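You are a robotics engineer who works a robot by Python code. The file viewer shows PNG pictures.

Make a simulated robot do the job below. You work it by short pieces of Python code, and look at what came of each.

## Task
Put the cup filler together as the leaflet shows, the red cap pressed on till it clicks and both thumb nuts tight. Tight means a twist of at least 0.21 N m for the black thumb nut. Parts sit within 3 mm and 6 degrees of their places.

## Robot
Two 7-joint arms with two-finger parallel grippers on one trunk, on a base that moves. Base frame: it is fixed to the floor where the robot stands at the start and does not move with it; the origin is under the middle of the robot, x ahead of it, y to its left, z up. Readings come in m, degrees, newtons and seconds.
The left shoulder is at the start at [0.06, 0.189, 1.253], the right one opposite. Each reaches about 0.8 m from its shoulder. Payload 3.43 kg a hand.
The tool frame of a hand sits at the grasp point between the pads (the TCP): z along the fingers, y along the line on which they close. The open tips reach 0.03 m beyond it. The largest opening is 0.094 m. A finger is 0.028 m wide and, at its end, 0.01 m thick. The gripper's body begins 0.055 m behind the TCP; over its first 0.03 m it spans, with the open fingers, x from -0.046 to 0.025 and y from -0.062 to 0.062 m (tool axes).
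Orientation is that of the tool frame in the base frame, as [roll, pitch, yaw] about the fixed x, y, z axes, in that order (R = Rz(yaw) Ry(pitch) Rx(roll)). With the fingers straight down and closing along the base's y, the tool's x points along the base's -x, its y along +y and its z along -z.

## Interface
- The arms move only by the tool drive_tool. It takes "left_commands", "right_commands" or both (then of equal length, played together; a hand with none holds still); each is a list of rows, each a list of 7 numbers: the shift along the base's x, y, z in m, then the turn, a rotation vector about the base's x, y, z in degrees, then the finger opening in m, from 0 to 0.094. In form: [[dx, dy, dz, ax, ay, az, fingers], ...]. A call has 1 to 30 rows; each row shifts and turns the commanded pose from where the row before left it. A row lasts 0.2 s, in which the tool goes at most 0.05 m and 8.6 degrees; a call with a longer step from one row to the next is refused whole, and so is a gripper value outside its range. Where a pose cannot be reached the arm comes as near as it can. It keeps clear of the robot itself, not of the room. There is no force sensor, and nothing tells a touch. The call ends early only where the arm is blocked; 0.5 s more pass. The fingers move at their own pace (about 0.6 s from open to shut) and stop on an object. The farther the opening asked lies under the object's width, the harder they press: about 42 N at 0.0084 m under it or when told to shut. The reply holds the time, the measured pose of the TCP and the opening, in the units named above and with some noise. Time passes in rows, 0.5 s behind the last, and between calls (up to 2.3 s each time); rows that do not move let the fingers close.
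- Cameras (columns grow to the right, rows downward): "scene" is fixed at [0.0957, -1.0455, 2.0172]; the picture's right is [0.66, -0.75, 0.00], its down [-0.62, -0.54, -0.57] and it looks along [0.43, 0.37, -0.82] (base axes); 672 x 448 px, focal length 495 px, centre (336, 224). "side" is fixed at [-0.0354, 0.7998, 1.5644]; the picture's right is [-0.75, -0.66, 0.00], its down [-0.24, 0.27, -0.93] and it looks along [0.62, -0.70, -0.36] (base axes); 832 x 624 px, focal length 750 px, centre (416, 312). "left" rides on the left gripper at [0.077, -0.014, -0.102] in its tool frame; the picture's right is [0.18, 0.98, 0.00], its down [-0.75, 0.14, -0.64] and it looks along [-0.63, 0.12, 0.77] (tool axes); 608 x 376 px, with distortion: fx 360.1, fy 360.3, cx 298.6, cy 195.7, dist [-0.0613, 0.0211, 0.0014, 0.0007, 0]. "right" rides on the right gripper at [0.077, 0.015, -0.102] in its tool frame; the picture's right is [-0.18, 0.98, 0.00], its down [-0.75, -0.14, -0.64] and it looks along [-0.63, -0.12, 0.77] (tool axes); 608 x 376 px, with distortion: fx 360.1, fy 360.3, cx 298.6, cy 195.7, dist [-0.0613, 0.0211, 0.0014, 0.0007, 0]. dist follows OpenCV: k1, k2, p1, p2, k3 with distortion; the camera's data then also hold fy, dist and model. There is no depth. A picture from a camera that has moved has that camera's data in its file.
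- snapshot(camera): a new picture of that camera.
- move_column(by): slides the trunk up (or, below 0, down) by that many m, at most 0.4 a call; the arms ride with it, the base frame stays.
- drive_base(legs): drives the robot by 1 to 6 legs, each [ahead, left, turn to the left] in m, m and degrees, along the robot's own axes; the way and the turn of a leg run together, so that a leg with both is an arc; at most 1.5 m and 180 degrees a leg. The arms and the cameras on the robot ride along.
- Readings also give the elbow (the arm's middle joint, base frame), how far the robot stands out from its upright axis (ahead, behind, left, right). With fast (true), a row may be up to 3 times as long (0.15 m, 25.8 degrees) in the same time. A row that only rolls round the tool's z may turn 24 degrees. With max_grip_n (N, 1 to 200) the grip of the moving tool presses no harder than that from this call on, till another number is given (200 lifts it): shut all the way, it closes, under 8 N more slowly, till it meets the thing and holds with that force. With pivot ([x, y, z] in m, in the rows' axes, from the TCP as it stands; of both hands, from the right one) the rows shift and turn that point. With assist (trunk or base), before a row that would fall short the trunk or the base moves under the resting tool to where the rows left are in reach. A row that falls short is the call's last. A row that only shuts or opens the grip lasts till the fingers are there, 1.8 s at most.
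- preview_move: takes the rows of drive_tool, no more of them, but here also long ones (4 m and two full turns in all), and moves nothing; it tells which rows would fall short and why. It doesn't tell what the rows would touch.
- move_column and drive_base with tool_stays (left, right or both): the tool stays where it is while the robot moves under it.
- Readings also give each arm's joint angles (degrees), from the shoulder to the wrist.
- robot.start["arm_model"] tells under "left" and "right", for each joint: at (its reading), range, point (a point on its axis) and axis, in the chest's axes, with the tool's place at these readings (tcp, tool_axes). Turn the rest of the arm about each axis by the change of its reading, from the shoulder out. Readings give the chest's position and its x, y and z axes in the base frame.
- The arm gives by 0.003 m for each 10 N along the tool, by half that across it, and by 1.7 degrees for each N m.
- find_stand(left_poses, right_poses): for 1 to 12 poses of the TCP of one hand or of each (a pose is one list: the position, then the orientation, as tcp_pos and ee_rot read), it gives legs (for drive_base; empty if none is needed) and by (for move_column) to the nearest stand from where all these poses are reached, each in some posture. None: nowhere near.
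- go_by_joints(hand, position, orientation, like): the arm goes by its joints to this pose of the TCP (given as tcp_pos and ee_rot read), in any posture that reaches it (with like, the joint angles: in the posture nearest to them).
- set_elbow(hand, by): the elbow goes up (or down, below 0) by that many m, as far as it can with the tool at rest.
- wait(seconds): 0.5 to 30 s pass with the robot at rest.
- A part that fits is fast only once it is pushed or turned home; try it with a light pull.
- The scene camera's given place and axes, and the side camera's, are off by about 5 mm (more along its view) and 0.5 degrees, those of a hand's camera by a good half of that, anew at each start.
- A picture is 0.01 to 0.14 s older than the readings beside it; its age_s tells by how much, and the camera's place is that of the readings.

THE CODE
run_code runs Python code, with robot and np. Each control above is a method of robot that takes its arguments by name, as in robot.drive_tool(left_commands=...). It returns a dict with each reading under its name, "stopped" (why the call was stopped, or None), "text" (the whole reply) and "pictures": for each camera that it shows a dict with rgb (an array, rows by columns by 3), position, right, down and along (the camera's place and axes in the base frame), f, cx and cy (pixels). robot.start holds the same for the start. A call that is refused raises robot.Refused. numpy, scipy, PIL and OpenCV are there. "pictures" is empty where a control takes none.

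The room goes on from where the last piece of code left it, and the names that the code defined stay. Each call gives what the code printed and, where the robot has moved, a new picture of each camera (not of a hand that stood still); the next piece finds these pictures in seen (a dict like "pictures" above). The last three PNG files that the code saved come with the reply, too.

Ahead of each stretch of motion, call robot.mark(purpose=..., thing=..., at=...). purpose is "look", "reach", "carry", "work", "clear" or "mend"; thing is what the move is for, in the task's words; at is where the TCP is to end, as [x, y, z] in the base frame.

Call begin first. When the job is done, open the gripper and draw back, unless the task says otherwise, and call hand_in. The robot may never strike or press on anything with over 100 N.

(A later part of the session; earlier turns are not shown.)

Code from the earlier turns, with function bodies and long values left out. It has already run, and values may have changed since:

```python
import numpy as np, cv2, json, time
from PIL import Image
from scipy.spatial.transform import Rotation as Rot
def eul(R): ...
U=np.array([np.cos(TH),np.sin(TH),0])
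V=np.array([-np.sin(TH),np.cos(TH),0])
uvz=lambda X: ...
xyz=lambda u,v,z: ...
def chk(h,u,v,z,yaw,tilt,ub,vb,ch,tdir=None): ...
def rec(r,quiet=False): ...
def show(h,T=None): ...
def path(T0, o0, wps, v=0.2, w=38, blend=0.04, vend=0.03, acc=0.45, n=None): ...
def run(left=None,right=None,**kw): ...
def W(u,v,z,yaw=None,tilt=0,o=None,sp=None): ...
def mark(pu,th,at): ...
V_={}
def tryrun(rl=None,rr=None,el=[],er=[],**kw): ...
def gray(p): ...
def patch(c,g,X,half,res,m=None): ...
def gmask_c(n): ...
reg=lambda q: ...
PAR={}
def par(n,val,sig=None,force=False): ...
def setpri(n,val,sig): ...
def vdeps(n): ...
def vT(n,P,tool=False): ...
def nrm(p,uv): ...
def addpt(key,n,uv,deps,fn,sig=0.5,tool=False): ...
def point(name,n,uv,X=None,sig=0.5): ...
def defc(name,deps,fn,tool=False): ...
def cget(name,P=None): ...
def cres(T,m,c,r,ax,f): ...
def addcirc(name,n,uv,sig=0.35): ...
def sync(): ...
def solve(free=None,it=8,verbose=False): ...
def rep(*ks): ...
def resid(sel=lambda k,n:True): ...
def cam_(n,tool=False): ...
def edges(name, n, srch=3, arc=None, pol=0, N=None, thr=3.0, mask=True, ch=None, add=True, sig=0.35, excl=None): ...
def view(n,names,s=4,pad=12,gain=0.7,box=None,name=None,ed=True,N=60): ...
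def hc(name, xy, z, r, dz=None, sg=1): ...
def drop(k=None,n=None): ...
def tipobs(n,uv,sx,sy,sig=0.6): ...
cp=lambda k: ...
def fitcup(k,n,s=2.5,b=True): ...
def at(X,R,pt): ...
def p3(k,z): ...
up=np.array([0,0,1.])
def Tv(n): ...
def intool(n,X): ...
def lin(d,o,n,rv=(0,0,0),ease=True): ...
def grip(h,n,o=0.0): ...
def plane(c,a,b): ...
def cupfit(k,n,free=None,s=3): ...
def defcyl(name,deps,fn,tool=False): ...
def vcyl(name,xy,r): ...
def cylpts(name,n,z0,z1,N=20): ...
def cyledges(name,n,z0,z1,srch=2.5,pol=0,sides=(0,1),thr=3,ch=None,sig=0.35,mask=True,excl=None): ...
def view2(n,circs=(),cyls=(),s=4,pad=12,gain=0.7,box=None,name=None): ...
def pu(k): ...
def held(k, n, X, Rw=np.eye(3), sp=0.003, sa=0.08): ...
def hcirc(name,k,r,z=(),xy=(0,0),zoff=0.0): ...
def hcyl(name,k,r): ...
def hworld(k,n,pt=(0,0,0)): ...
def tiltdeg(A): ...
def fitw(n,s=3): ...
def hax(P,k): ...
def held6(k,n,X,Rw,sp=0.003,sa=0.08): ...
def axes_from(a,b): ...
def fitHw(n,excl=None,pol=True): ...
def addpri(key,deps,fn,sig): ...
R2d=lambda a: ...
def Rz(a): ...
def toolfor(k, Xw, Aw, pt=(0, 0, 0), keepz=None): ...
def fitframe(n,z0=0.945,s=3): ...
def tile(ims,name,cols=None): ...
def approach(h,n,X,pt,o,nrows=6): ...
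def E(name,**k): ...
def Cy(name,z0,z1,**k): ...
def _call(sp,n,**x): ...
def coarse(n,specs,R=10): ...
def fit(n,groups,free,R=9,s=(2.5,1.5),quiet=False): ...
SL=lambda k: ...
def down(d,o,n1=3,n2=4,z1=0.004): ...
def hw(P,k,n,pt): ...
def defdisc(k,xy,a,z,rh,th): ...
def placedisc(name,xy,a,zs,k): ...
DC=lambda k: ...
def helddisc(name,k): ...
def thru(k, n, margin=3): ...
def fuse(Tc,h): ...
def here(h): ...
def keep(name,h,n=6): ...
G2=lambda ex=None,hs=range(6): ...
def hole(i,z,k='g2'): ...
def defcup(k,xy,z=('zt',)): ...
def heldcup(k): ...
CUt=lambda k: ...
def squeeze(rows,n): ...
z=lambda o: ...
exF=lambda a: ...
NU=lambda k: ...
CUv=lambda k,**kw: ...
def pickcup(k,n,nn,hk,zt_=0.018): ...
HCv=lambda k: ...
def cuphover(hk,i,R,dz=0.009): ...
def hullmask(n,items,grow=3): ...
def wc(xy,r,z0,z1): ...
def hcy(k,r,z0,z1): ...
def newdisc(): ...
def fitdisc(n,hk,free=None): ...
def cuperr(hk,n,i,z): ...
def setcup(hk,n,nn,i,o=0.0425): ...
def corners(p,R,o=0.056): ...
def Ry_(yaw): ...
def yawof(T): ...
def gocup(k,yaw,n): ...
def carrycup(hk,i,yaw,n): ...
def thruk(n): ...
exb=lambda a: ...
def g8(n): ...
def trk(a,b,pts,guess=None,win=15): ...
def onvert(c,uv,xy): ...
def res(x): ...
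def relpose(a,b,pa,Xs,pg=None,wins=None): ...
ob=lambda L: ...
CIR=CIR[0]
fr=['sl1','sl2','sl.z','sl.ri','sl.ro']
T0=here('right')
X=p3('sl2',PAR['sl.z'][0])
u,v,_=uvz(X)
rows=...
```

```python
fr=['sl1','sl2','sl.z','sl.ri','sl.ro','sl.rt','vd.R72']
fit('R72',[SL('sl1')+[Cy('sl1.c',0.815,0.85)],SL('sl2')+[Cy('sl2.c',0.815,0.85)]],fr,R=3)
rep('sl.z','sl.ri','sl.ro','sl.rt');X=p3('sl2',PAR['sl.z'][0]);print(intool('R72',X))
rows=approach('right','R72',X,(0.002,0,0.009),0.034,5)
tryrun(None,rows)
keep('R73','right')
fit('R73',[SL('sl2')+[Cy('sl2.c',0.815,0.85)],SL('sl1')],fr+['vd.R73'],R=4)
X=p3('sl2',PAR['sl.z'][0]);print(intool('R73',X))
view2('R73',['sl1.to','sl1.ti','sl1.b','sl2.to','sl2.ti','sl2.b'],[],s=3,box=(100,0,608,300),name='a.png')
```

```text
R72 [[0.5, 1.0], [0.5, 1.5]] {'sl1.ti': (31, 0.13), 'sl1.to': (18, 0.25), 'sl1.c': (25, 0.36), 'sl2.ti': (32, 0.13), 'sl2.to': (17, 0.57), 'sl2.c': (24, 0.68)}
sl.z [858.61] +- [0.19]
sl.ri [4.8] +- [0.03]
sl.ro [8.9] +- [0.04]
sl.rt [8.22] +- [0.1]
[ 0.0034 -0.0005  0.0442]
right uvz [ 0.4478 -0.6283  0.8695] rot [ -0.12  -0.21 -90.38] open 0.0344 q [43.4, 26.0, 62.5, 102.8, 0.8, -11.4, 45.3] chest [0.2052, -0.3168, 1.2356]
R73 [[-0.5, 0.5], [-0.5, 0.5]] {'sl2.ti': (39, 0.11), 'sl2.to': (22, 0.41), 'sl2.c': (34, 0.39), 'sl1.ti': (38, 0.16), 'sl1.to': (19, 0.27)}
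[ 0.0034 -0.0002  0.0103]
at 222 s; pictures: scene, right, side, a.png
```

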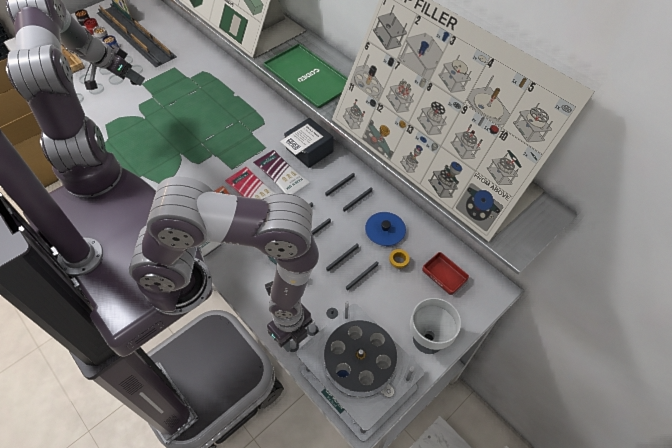

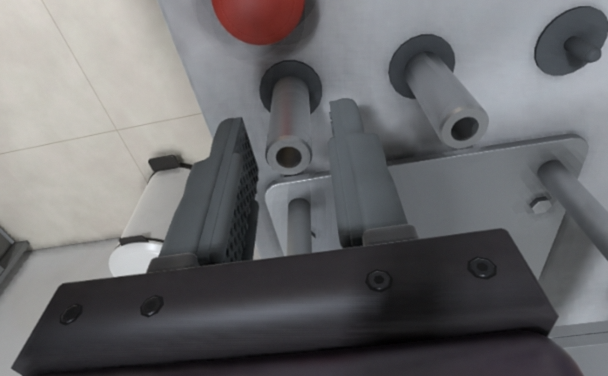

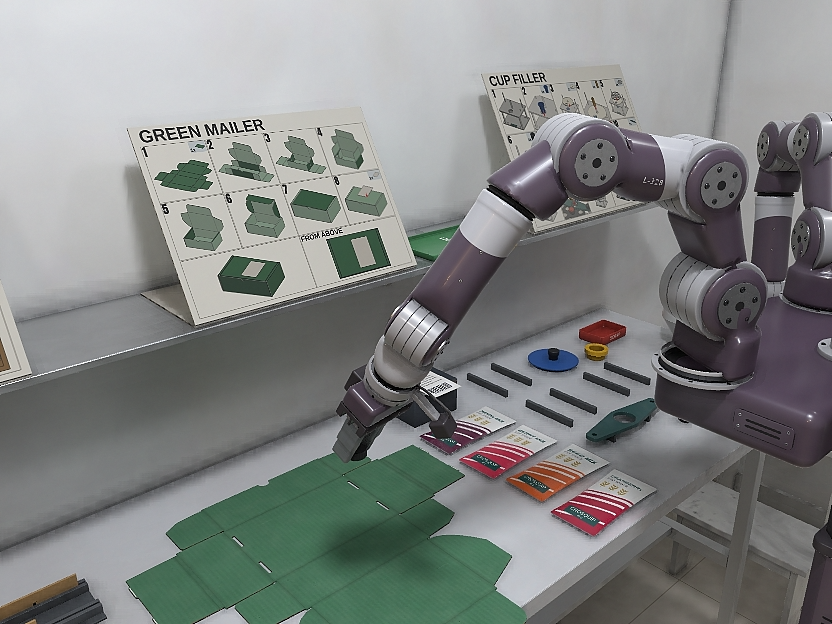

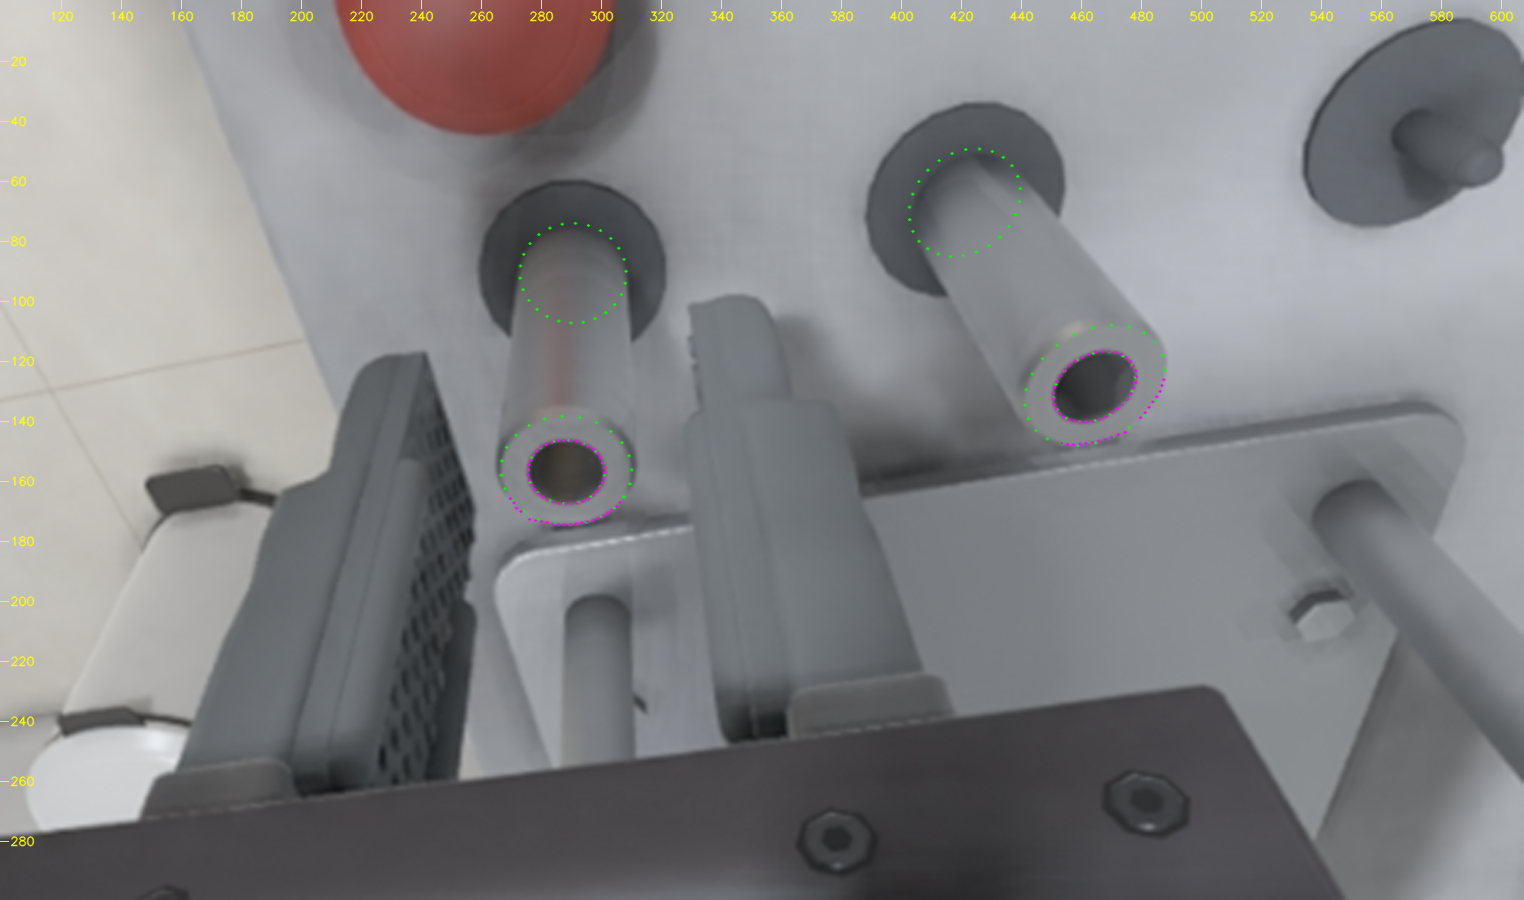

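```python
grip('right',25)
keep('R74','right')
X=p3('sl2',PAR['sl.z'][0])
par('sl.len',np.array([0.0566]),[0.001])
def heldsl(k,n,X):
    held(k,n,X,np.eye(3),0.0015,0.02)
    hcirc(k+'.ti',k,'sl.ri');hcirc(k+'.to',k,'sl.rt');hcirc(k+'.b',k,'sl.ro','-sl.len');hcyl(k+'.c',k,'sl.ro')
heldsl('Hl','R74',X)
fit('R74',[[E('Hl.ti',pol=1)]],['Hl'],R=3)
fit('R74',[SL('sl1')],['vd.R74'],R=3)
rep('Hl');print(hworld('Hl','R74'),X)
def tohover(k,post,gap=0.012):
    Xt=np.r_[PAR[post][:2],PAR['zd'][0]+PAR['post.h'][0]+gap]
    A=hax(PAR,k);zt=A[:,2]
    R0=Ry_(-90);ax=np.cross(R0@zt,up);R=Rot.from_rotvec(ax).as_matrix()@R0
    return Xt-R@(PAR[k][:3]-zt*PAR['sl.len'][0]),R
P,R=tohover('Hl','pR');print(uvz(P),eul(R))
T0=Tv('R74');p0=T0[:3,3];u,v,z0=uvz(p0)
rows=lin(up*0.03,0.0,3)
T1=T0.copy();T1[:3,3]+=up*0.03
rows+=path(T1,0.0,[(p0+up*0.15,None,0.0),(xyz(0.47,-0.69,1.095),None,0.0),(P+up*0.018,R,0.0),(P,R,0.0)],v=0.2,blend=0.04)
print(len(rows));mark('carry','grey sleeve',P-up*0.09)
tryrun(None,rows,max_grip_n=25)
keep('R75','right')
view2('R75',['Hl.to','Hl.ti','Hl.b','pR.t','pR.b','sh.t'],[],s=3,box=(100,0,608,300),name='a.png')
```

```text
grip right 0.0173
R74 [[-0.5, 1.5]] {'Hl.ti': (30, 0.15)}
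R74 [[-0.5, 1.0]] {'sl1.ti': (37, 0.19), 'sl1.to': (19, 0.22)}
Hl [ 3.12  0.06 10.1  -8.11  2.23] +- [ 0.67  0.15  1.01 17.06 18.41]
(array([ 0.3732, -0.6723,  0.8593]), array([[ 1.    , -0.0001,  0.0023],
       [ 0.    ,  1.    ,  0.0081],
       [-0.0023, -0.0081,  1.    ]])) [ 0.3731 -0.6724  0.8586]
[ 0.5643 -0.898   1.0764] [179.9731  -0.3843  83.4001]
17
right uvz [ 0.5648 -0.899   1.0737] rot [  0.12   0.3  -89.89] open 0.0172 q [56.7, 41.2, 16.8, 68.4, 0.4, 53.7, 32.0] chest [0.2057, -0.3184, 1.2387]
at 228 s; pictures: scene, right, side, a.png
```

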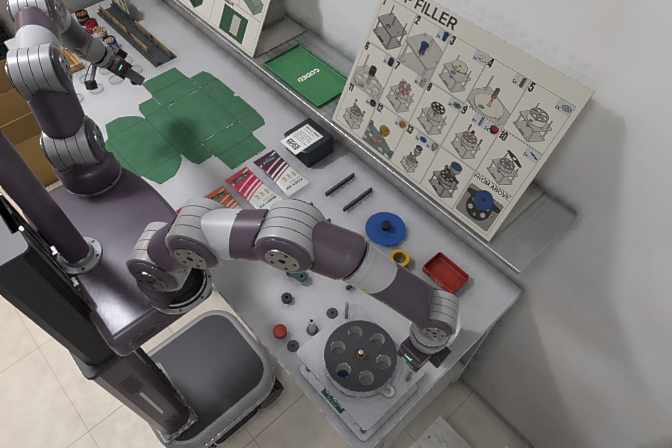

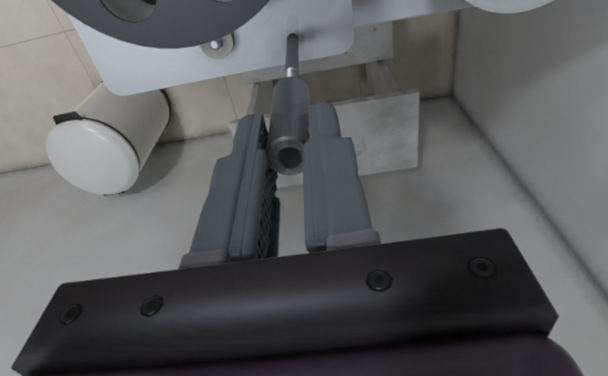

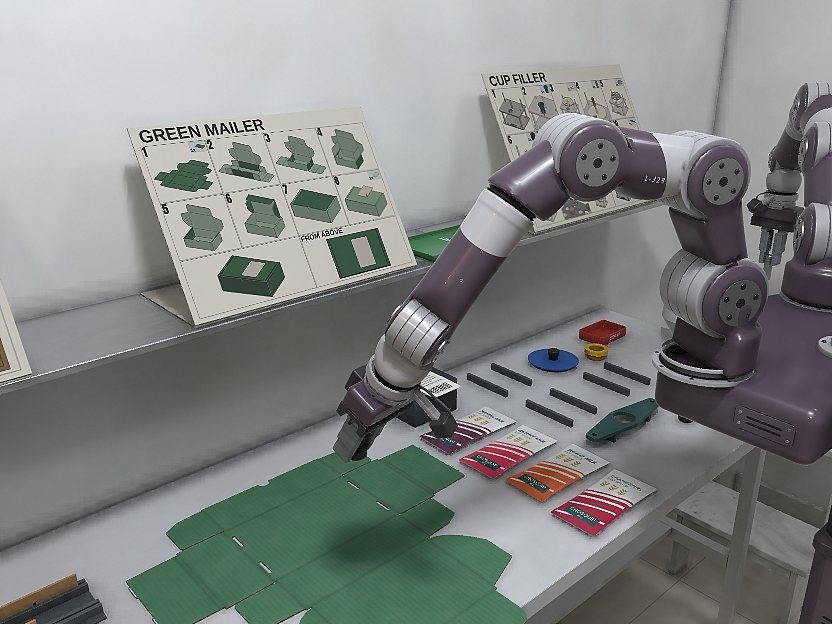

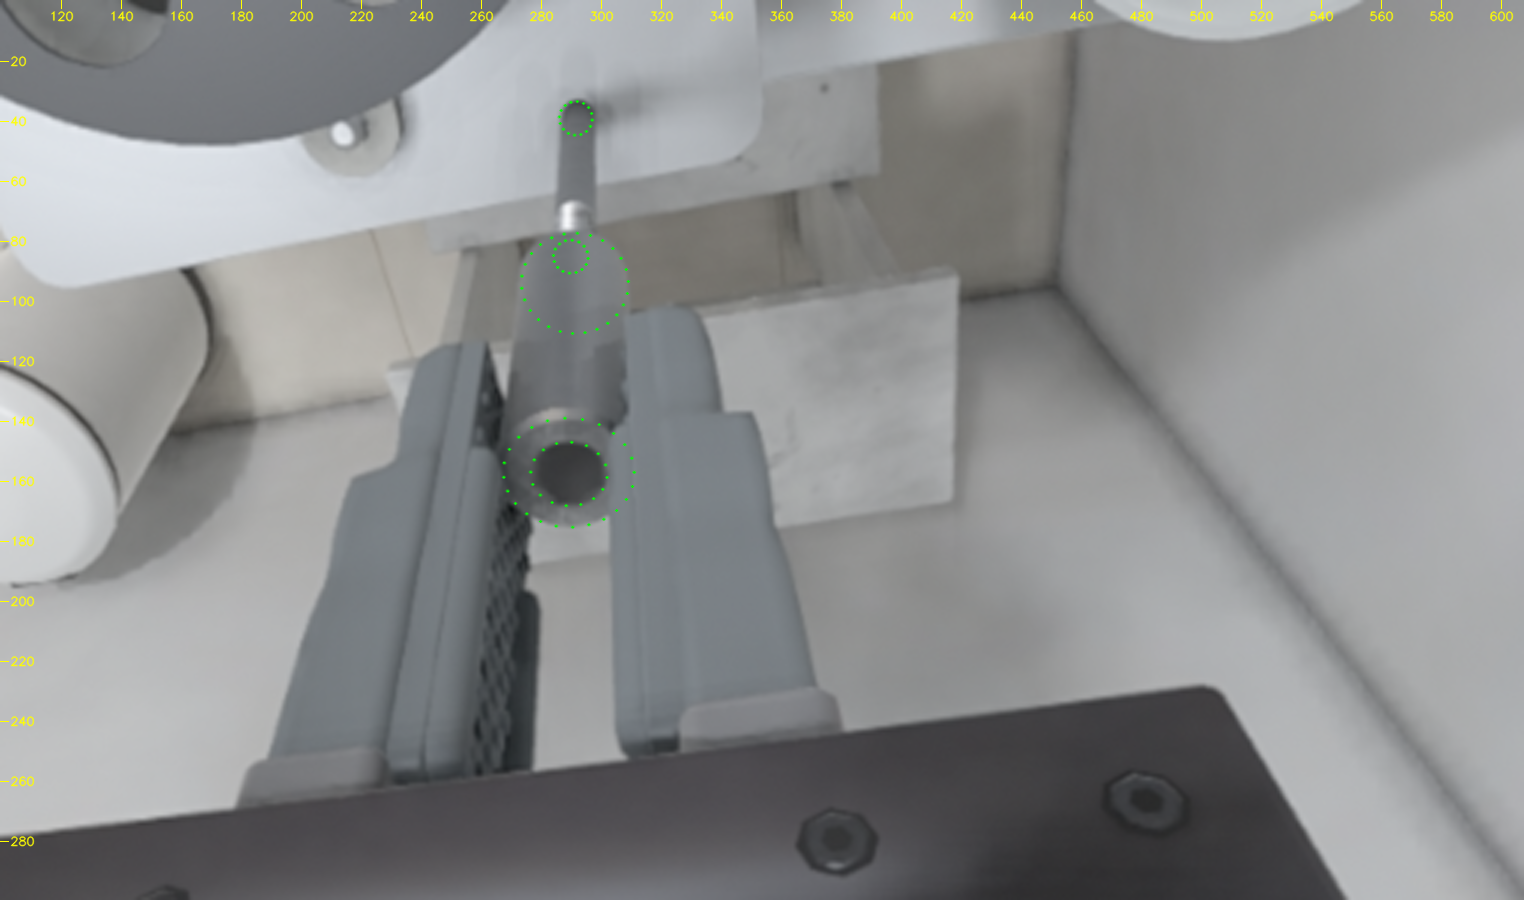

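```python
def slerr(k,post,n):
    Xb,A=hworld(k,n,(0,0,-PAR['sl.len'][0]));e=uvz(Xb)-uvz(np.r_[PAR[post][:2],PAR['zd'][0]+PAR['post.h'][0]]);t=A[:,2]
    print('bottom-post top (mm)',np.round(e*1e3,2),'tilt u,v deg',np.round(np.degrees([t@U,t@V]),2));return Xb,A,e
fit('R75',[[E('Hl.ti',pol=1),E('Hl.b',arc=(0,55),thr=1.5),Cy('Hl.c',-0.052,-0.038,thr=1.5)]],['Hl'],R=2)
fit('R75',[[E('pR.b',arc=(0,70),thr=1.5),Cy('pR.c',0.925,0.975)],[E('pin.t')]],['vd.R75'],R=3)
slerr('Hl','pR','R75')
solve();slerr('Hl','pR','R75');rep('Hl','sl.len','vd.R75','pR','zd')
view2('R75',['Hl.to','Hl.ti','Hl.b','pR.t','pR.b','pin.t'],[],s=7,box=(190,15,350,185),name='a.png')
```

```text
R75 [[-0.5, -0.5]] {'Hl.ti': (29, 0.15), 'Hl.b': (16, 0.42), 'Hl.c': (7, 0.3)}
R75 [[1.0, -1.0], [1.0, 1.0]] {'pR.b': (7, 0.2), 'pR.c': (25, 0.25), 'pin.t': (11, 0.87)}
bottom-post top (mm) [-0.15 -0.12 11.37] tilt u,v deg [ 0.13 -0.34]
bottom-post top (mm) [-0.09 -0.23 10.64] tilt u,v deg [ 0.04 -0.55]
Hl [3.51 0.09 9.53 3.07 2.77] +- [0.48 0.13 0.72 6.42 2.86]
sl.len [56.17] +- [0.83]
vd.R75 [-0.12 -0.6  -0.29  0.28 -0.07  0.14] +- [0.27 0.22 0.56 1.04 1.06 1.09]
pR [ 457.77 -953.77] +- [0.15 0.22]
zd [917.71] +- [0.26]
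at 228 s; pictures: a.png
```

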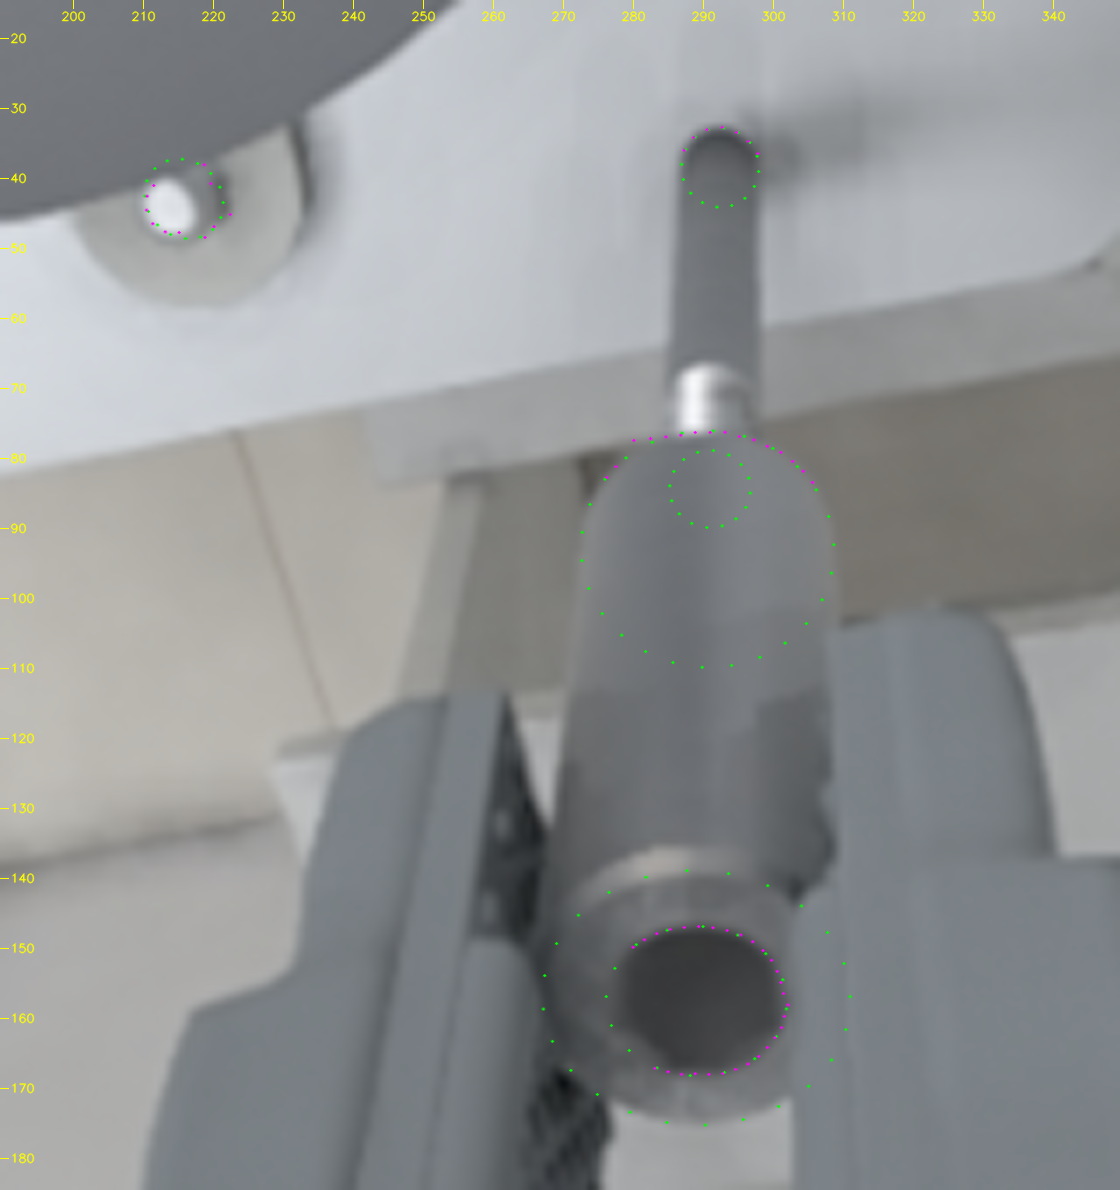

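```python
drop('pin.t','R75');solve(['vd.R75','Hl']);Xb,A,e=slerr('Hl','pR','R75')
d=-(e[0]*U+e[1]*V)-up*(e[2]+0.007)
rows=down(d,0.0,2,3,0.007)
tryrun(None,rows,max_grip_n=25)
keep('R76','right')
def chksl(k,post,n):
    fit(n,[[E(k+'.ti',pol=1)]],[k],R=3)
    fit(n,[[E(post+'.b',arc=(0,70),thr=1.5),Cy(post+'.c',0.925,0.955)]],['vd.'+n],R=4)
    r=slerr(k,post,n);view2(n,[k+'.to',k+'.ti',k+'.b',post+'.t',post+'.b'],[],s=6,box=(190,15,380,185),name='a.png');return r
Xb,A,e=chksl('Hl','pR','R76')
```

```text
bottom-post top (mm) [-0.08 -0.32 10.4 ] tilt u,v deg [ 0.03 -0.54]
right uvz [ 0.5637 -0.8983  1.0579] rot [  0.14   0.28 -89.91] open 0.0172 q [56.7, 42.3, 17.7, 68.4, 0.4, 51.7, 32.0] chest [0.2057, -0.3185, 1.2387]
R76 [[0.0, 0.0]] {'Hl.ti': (29, 0.13)}
R76 [[-1.0, 0.0]] {'pR.b': (6, 0.06), 'pR.c': (16, 0.11)}
bottom-post top (mm) [-0.16  0.5  -5.42] tilt u,v deg [-0.02 -0.52]
at 229 s; pictures: scene, right, side, a.png
```

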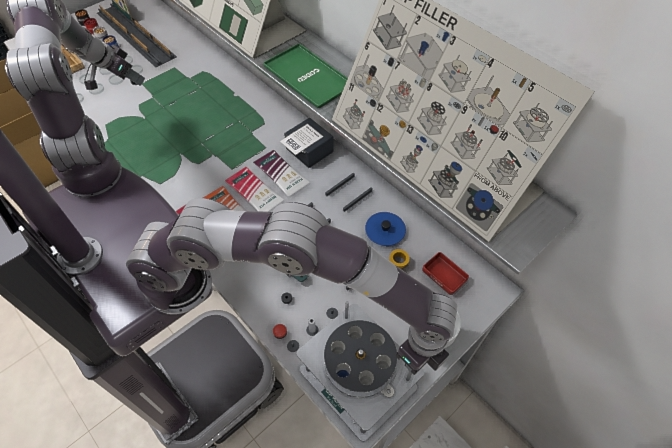

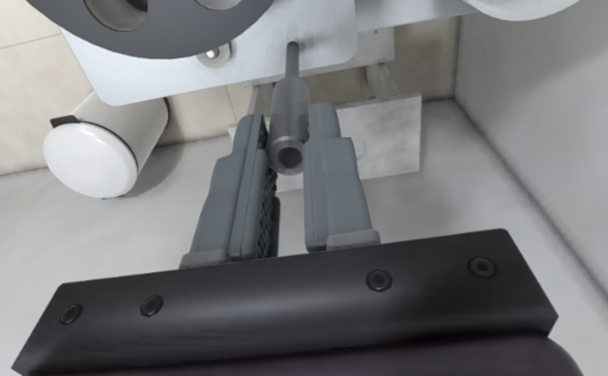

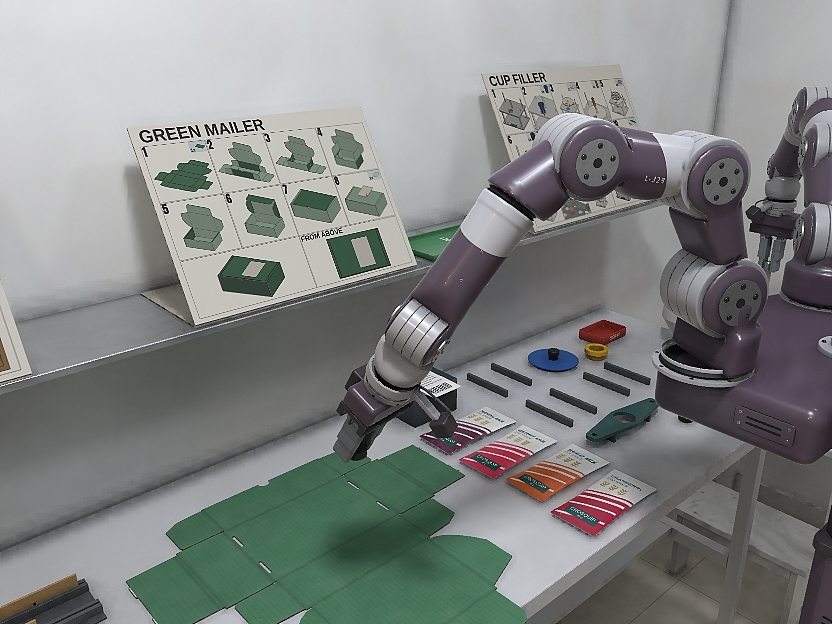

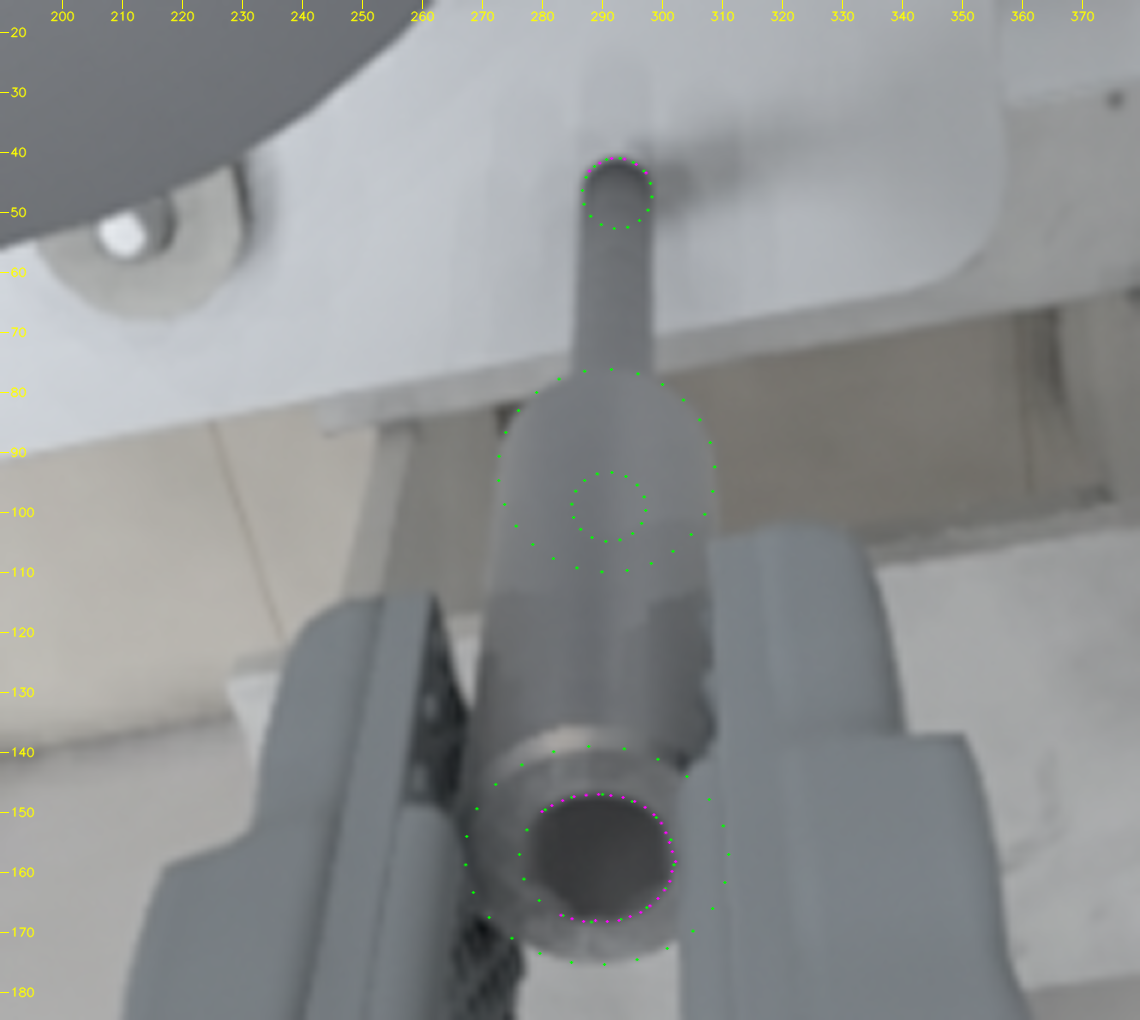

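```python
rows=lin(-up*(0.080+e[2]-0.001)-0.0002*V,0.0,7)
tryrun(None,rows,max_grip_n=25)
keep('R77','right')
fit('R77',[[E('Hl.ti',pol=1)]],['Hl'],R=3)
slerr('Hl','pR','R77');view2('R77',['Hl.to','Hl.ti','Hl.b','pR.t','pR.b','pin.t'],[],s=4,box=(130,0,420,250),name='a.png')
```

```text
right uvz [ 0.565  -0.8985  0.9847] rot [  0.2    0.23 -89.87] open 0.0172 q [56.6, 49.5, 20.6, 66.1, 0.4, 43.7, 32.1] chest [0.2059, -0.3189, 1.2387]
R77 [[2.0, -3.0]] {'Hl.ti': (10, 0.67)}
bottom-post top (mm) [  0.8    0.41 -78.47] tilt u,v deg [ 0.02 -0.39]
at 231 s; pictures: scene, right, side, a.png
```

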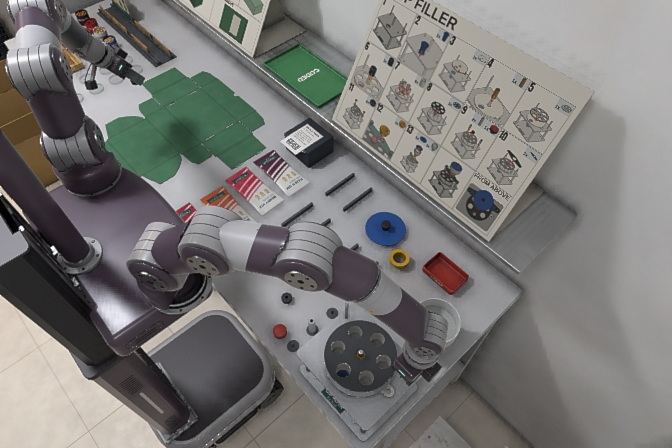

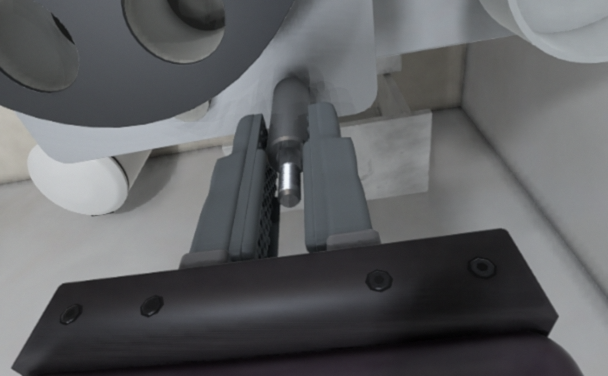

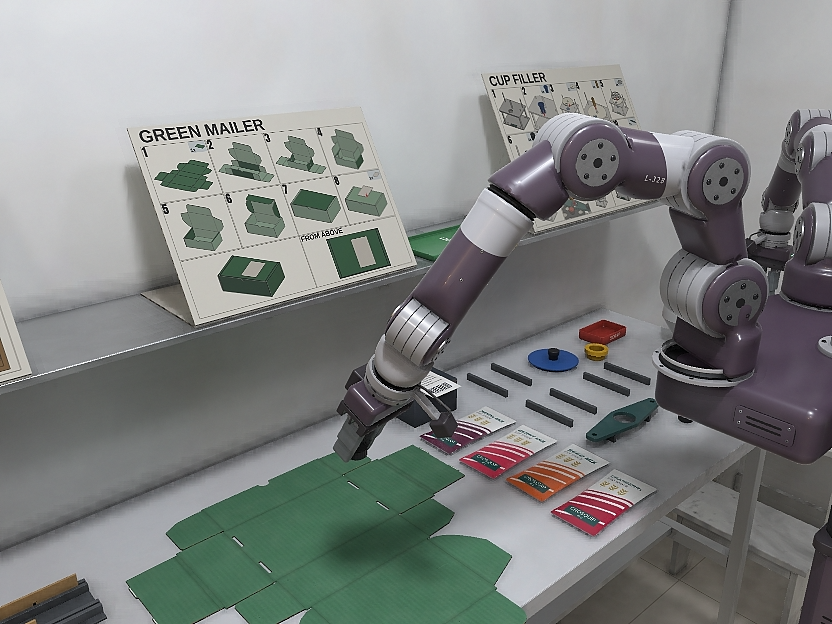

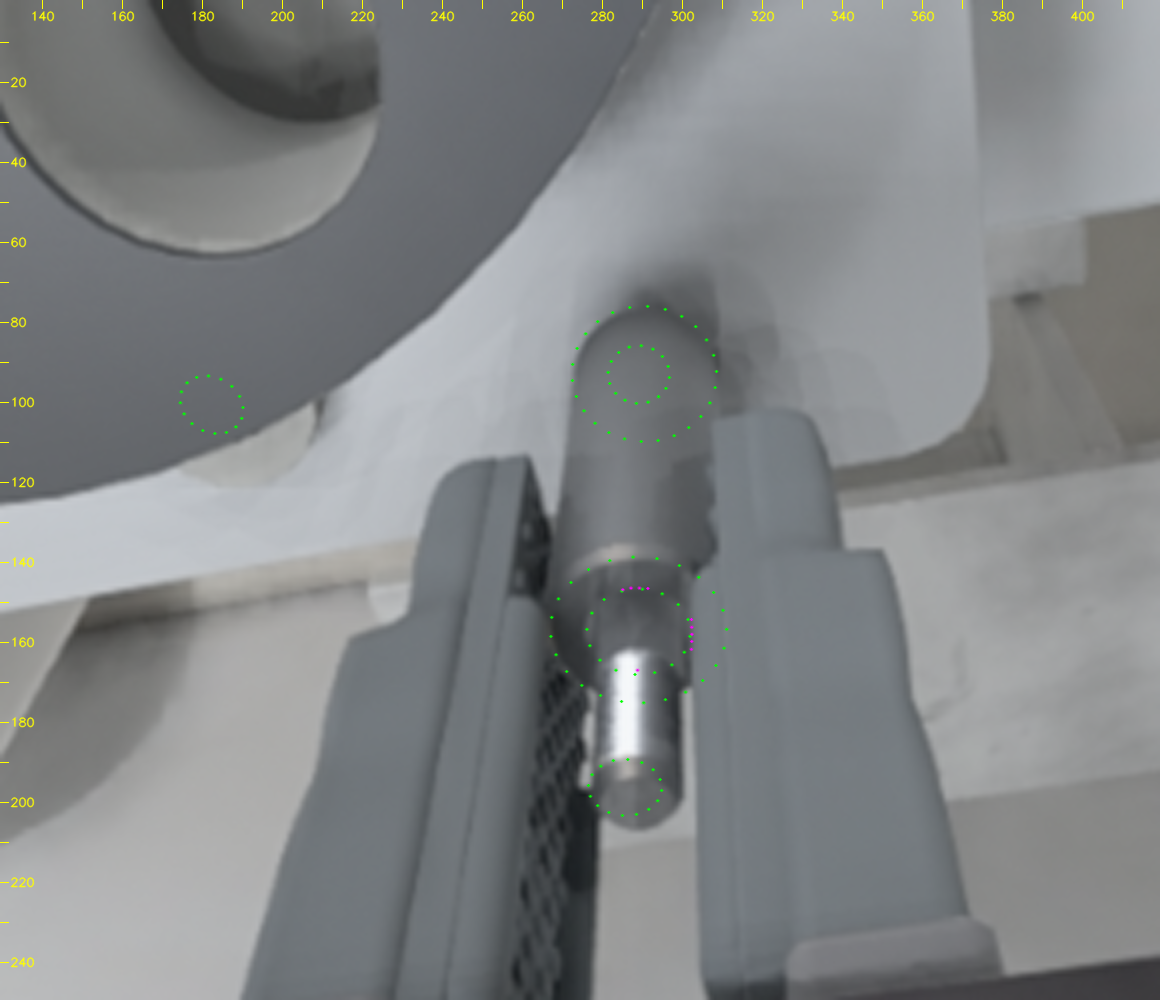

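```python
drop('Hl.ti','R77')
T0=Tv('R77');p0=T0[:3,3]
mark('clear','grey sleeve',p0+up*0.06)
run(right=[z(0.032)]);keep('R78','right')
T0=here('right');p0=T0[:3,3]
X=p3('sl1',PAR['sl.z'][0]);u,v,_=uvz(X)
rows=path(T0,0.032,[(p0+up*0.075,None,0.032),W(0.525,-0.76,1.06,-90,0,0.036),W(u,v-0.002,1.05,-90,0,0.036),W(u,v-0.002,0.90,-90,0,0.036)],v=0.22,blend=0.035)
mark('reach','grey sleeve',xyz(u,v-0.002,0.868));print(len(rows))
tryrun(None,rows)
keep('R79','right')
fit('R79',[SL('sl1')+[Cy('sl1.c',0.815,0.85)]],['sl1','vd.R79'],R=4)
X=p3('sl1',PAR['sl.z'][0]);print(intool('R79',X))
view2('R79',['sl1.to','sl1.ti','sl1.b'],[],s=3,box=(100,0,608,300),name='a.png')
view2('R78',['pR.t','pR.b'],[],s=6,box=(200,50,400,230),name='b.png')
```

```text
14
right uvz [ 0.5131 -0.626   0.8996] rot [  0.15   0.08 -89.91] open 0.036 q [33.2, 20.2, 62.0, 96.2, 8.5, 1.5, 47.2] chest [0.205, -0.3157, 1.2386]
R79 [[1.5, 1.5]] {'sl1.ti': (33, 0.08), 'sl1.to': (18, 0.33), 'sl1.c': (30, 0.24)}
[-0.     -0.      0.0406]
at 235 s; pictures: scene, right, side, a.png, b.png
```

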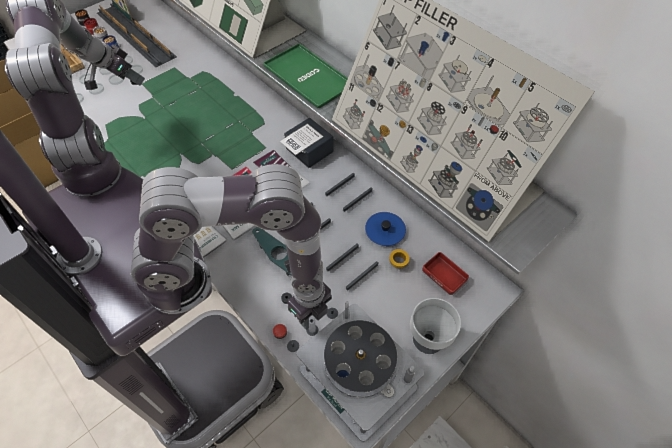

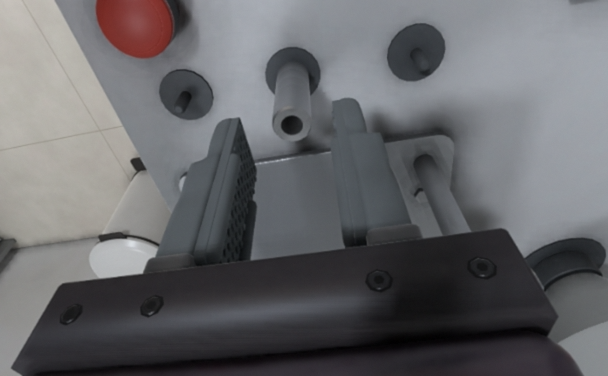

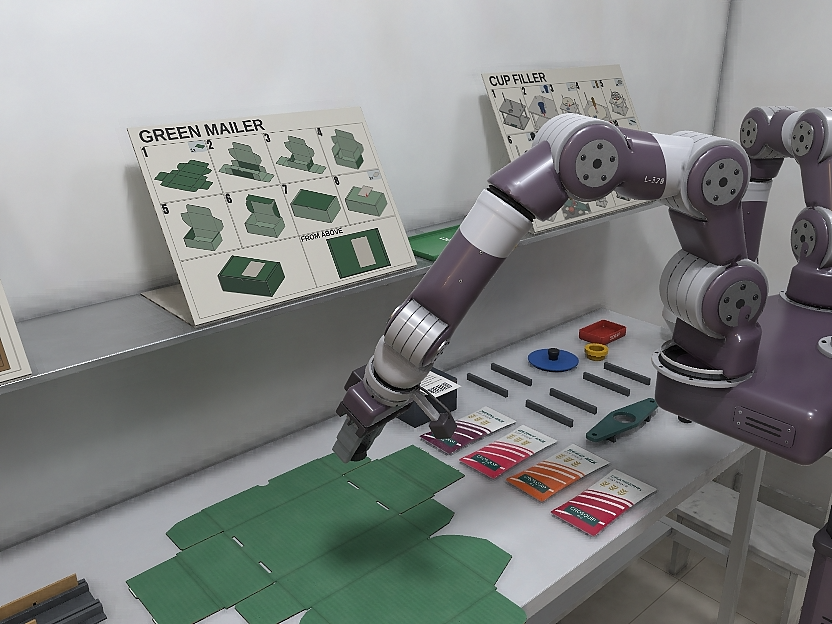

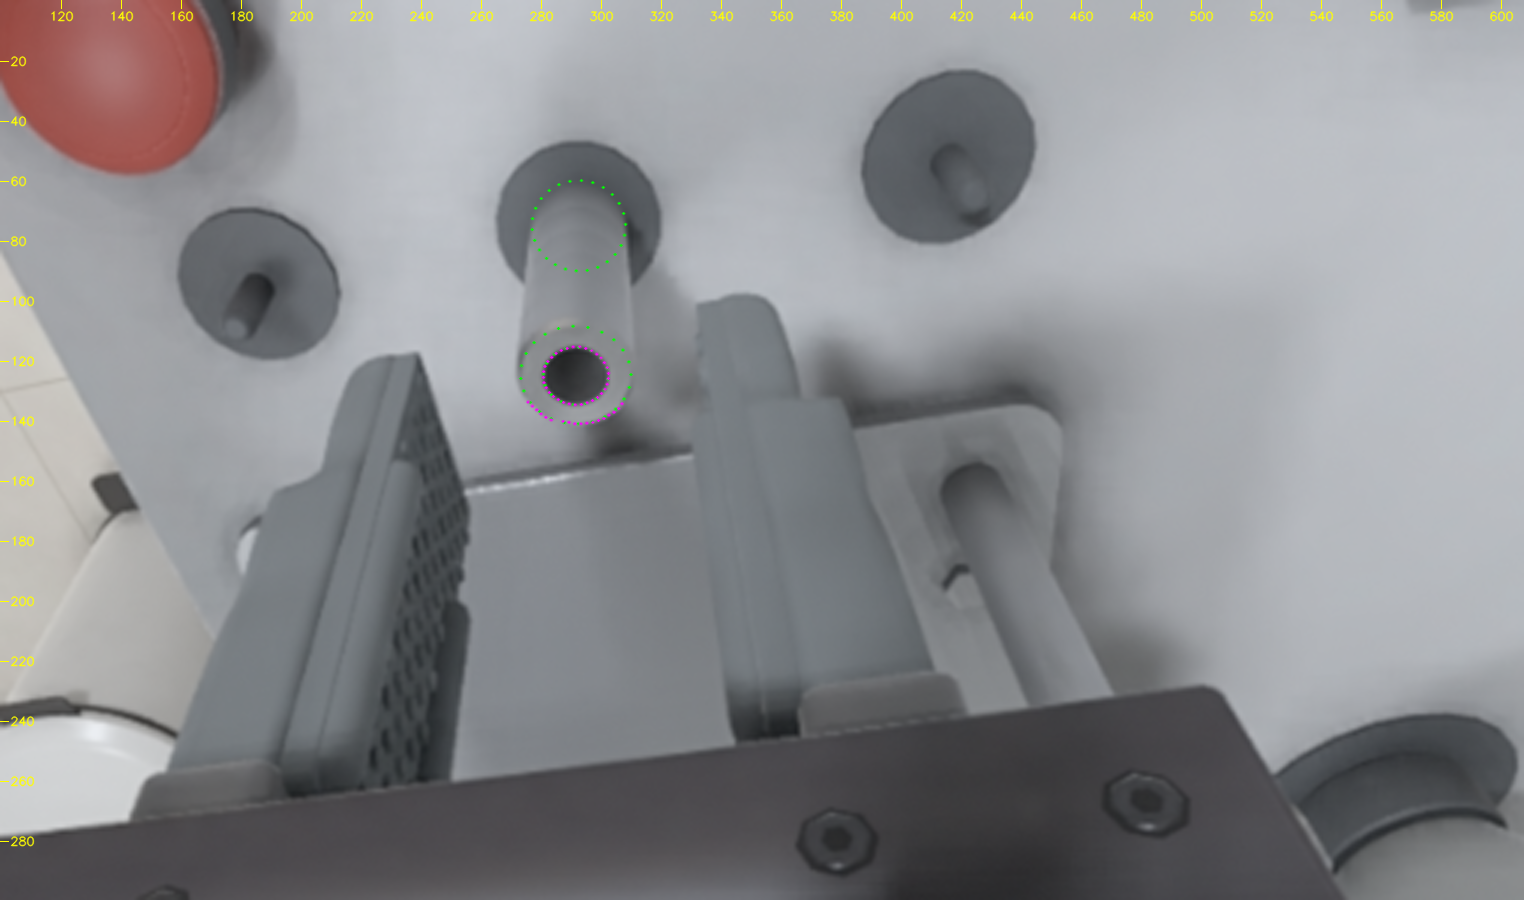

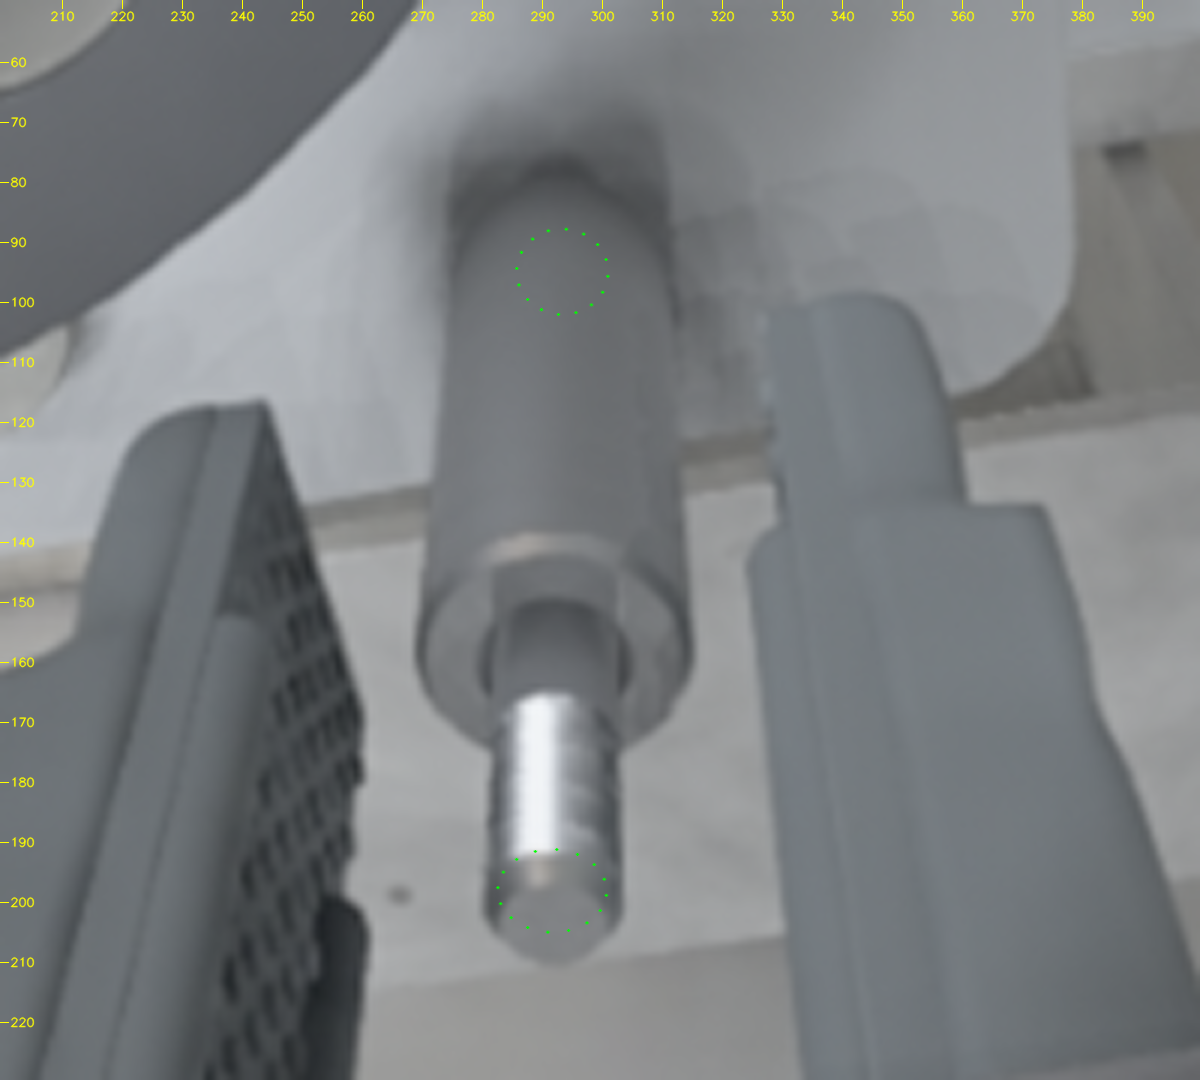

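```python
rows=approach('right','R79',X,(0.002,0,0.009),0.034,4)
tryrun(None,rows)
keep('R80','right')
fit('R80',[SL('sl1')+[Cy('sl1.c',0.815,0.85)]],['sl1','vd.R79','vd.R80'],R=4)
X=p3('sl1',PAR['sl.z'][0]);qq=intool('R80',X);print(qq)
# refine post height from R78 (top face) relative to the sleeve top there
par('slR',PAR['pR'].copy(),[0.0007]*2);par('slR.z',np.array([0.9745]),[0.001])
hc('slR.ti','slR','slR.z','sl.ri');hc('slR.to','slR','slR.z','sl.rt');vcyl('slR.c','slR','sl.ro')
assert abs(qq[1])<0.0012 and abs(qq[0]-0.002)<0.003
grip('right',25)
keep('R81','right')
heldsl('Hm','R81',X)
fit('R81',[[E('Hm.ti',pol=1)]],['Hm'],R=3)
rep('Hm')
P,R=tohover('Hm','pL',0.014);print(uvz(P),eul(R))
T0=Tv('R81');p0=T0[:3,3]
rows=lin(up*0.03,0.0,3)
T1=T0.copy();T1[:3,3]+=up*0.03
rows+=path(T1,0.0,[(p0+up*0.19,None,0.0),(xyz(0.535,-0.655,1.097),None,0.0),(P+up*0.014,R,0.0),(P,R,0.0)],v=0.2,blend=0.03)
print(len(rows));mark('carry','grey sleeve',P-up*0.092)
tryrun(None,rows,max_grip_n=25)
keep('R82','right')
view2('R82',['Hm.to','Hm.ti','Hm.b','pL.t','pL.b','sh.t'],[],s=3,box=(100,0,608,300),name='a.png')
```

```text
right uvz [ 0.5125 -0.6294  0.8684] rot [ -0.05   0.11 -89.98] open 0.0344 q [33.9, 24.2, 67.6, 87.2, 9.7, 1.0, 45.5] chest [0.2052, -0.316, 1.2386]
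R80 [[-1.5, -0.5]] {'sl1.ti': (40, 0.1), 'sl1.to': (23, 0.33), 'sl1.c': (38, 0.29)}
[ 0.0044 -0.0006  0.0101]
grip right 0.0175
R81 [[0.5, 2.0]] {'Hm.ti': (29, 0.22)}
Hm [ 3.43  0.01  9.43 -3.75  1.55] +- [ 0.68  0.15  1.02 16.91 18.41]
[ 0.5643 -0.6992  1.0773] [-179.9206   -0.2843   83.3998]
12
right uvz [ 0.5653 -0.6979  1.0753] rot [  0.13   0.45 -89.97] open 0.0175 q [38.5, 12.3, 30.0, 104.1, 0.8, 33.7, 49.8] chest [0.2051, -0.3161, 1.2386]
at 240 s; pictures: scene, right, side, a.png
```

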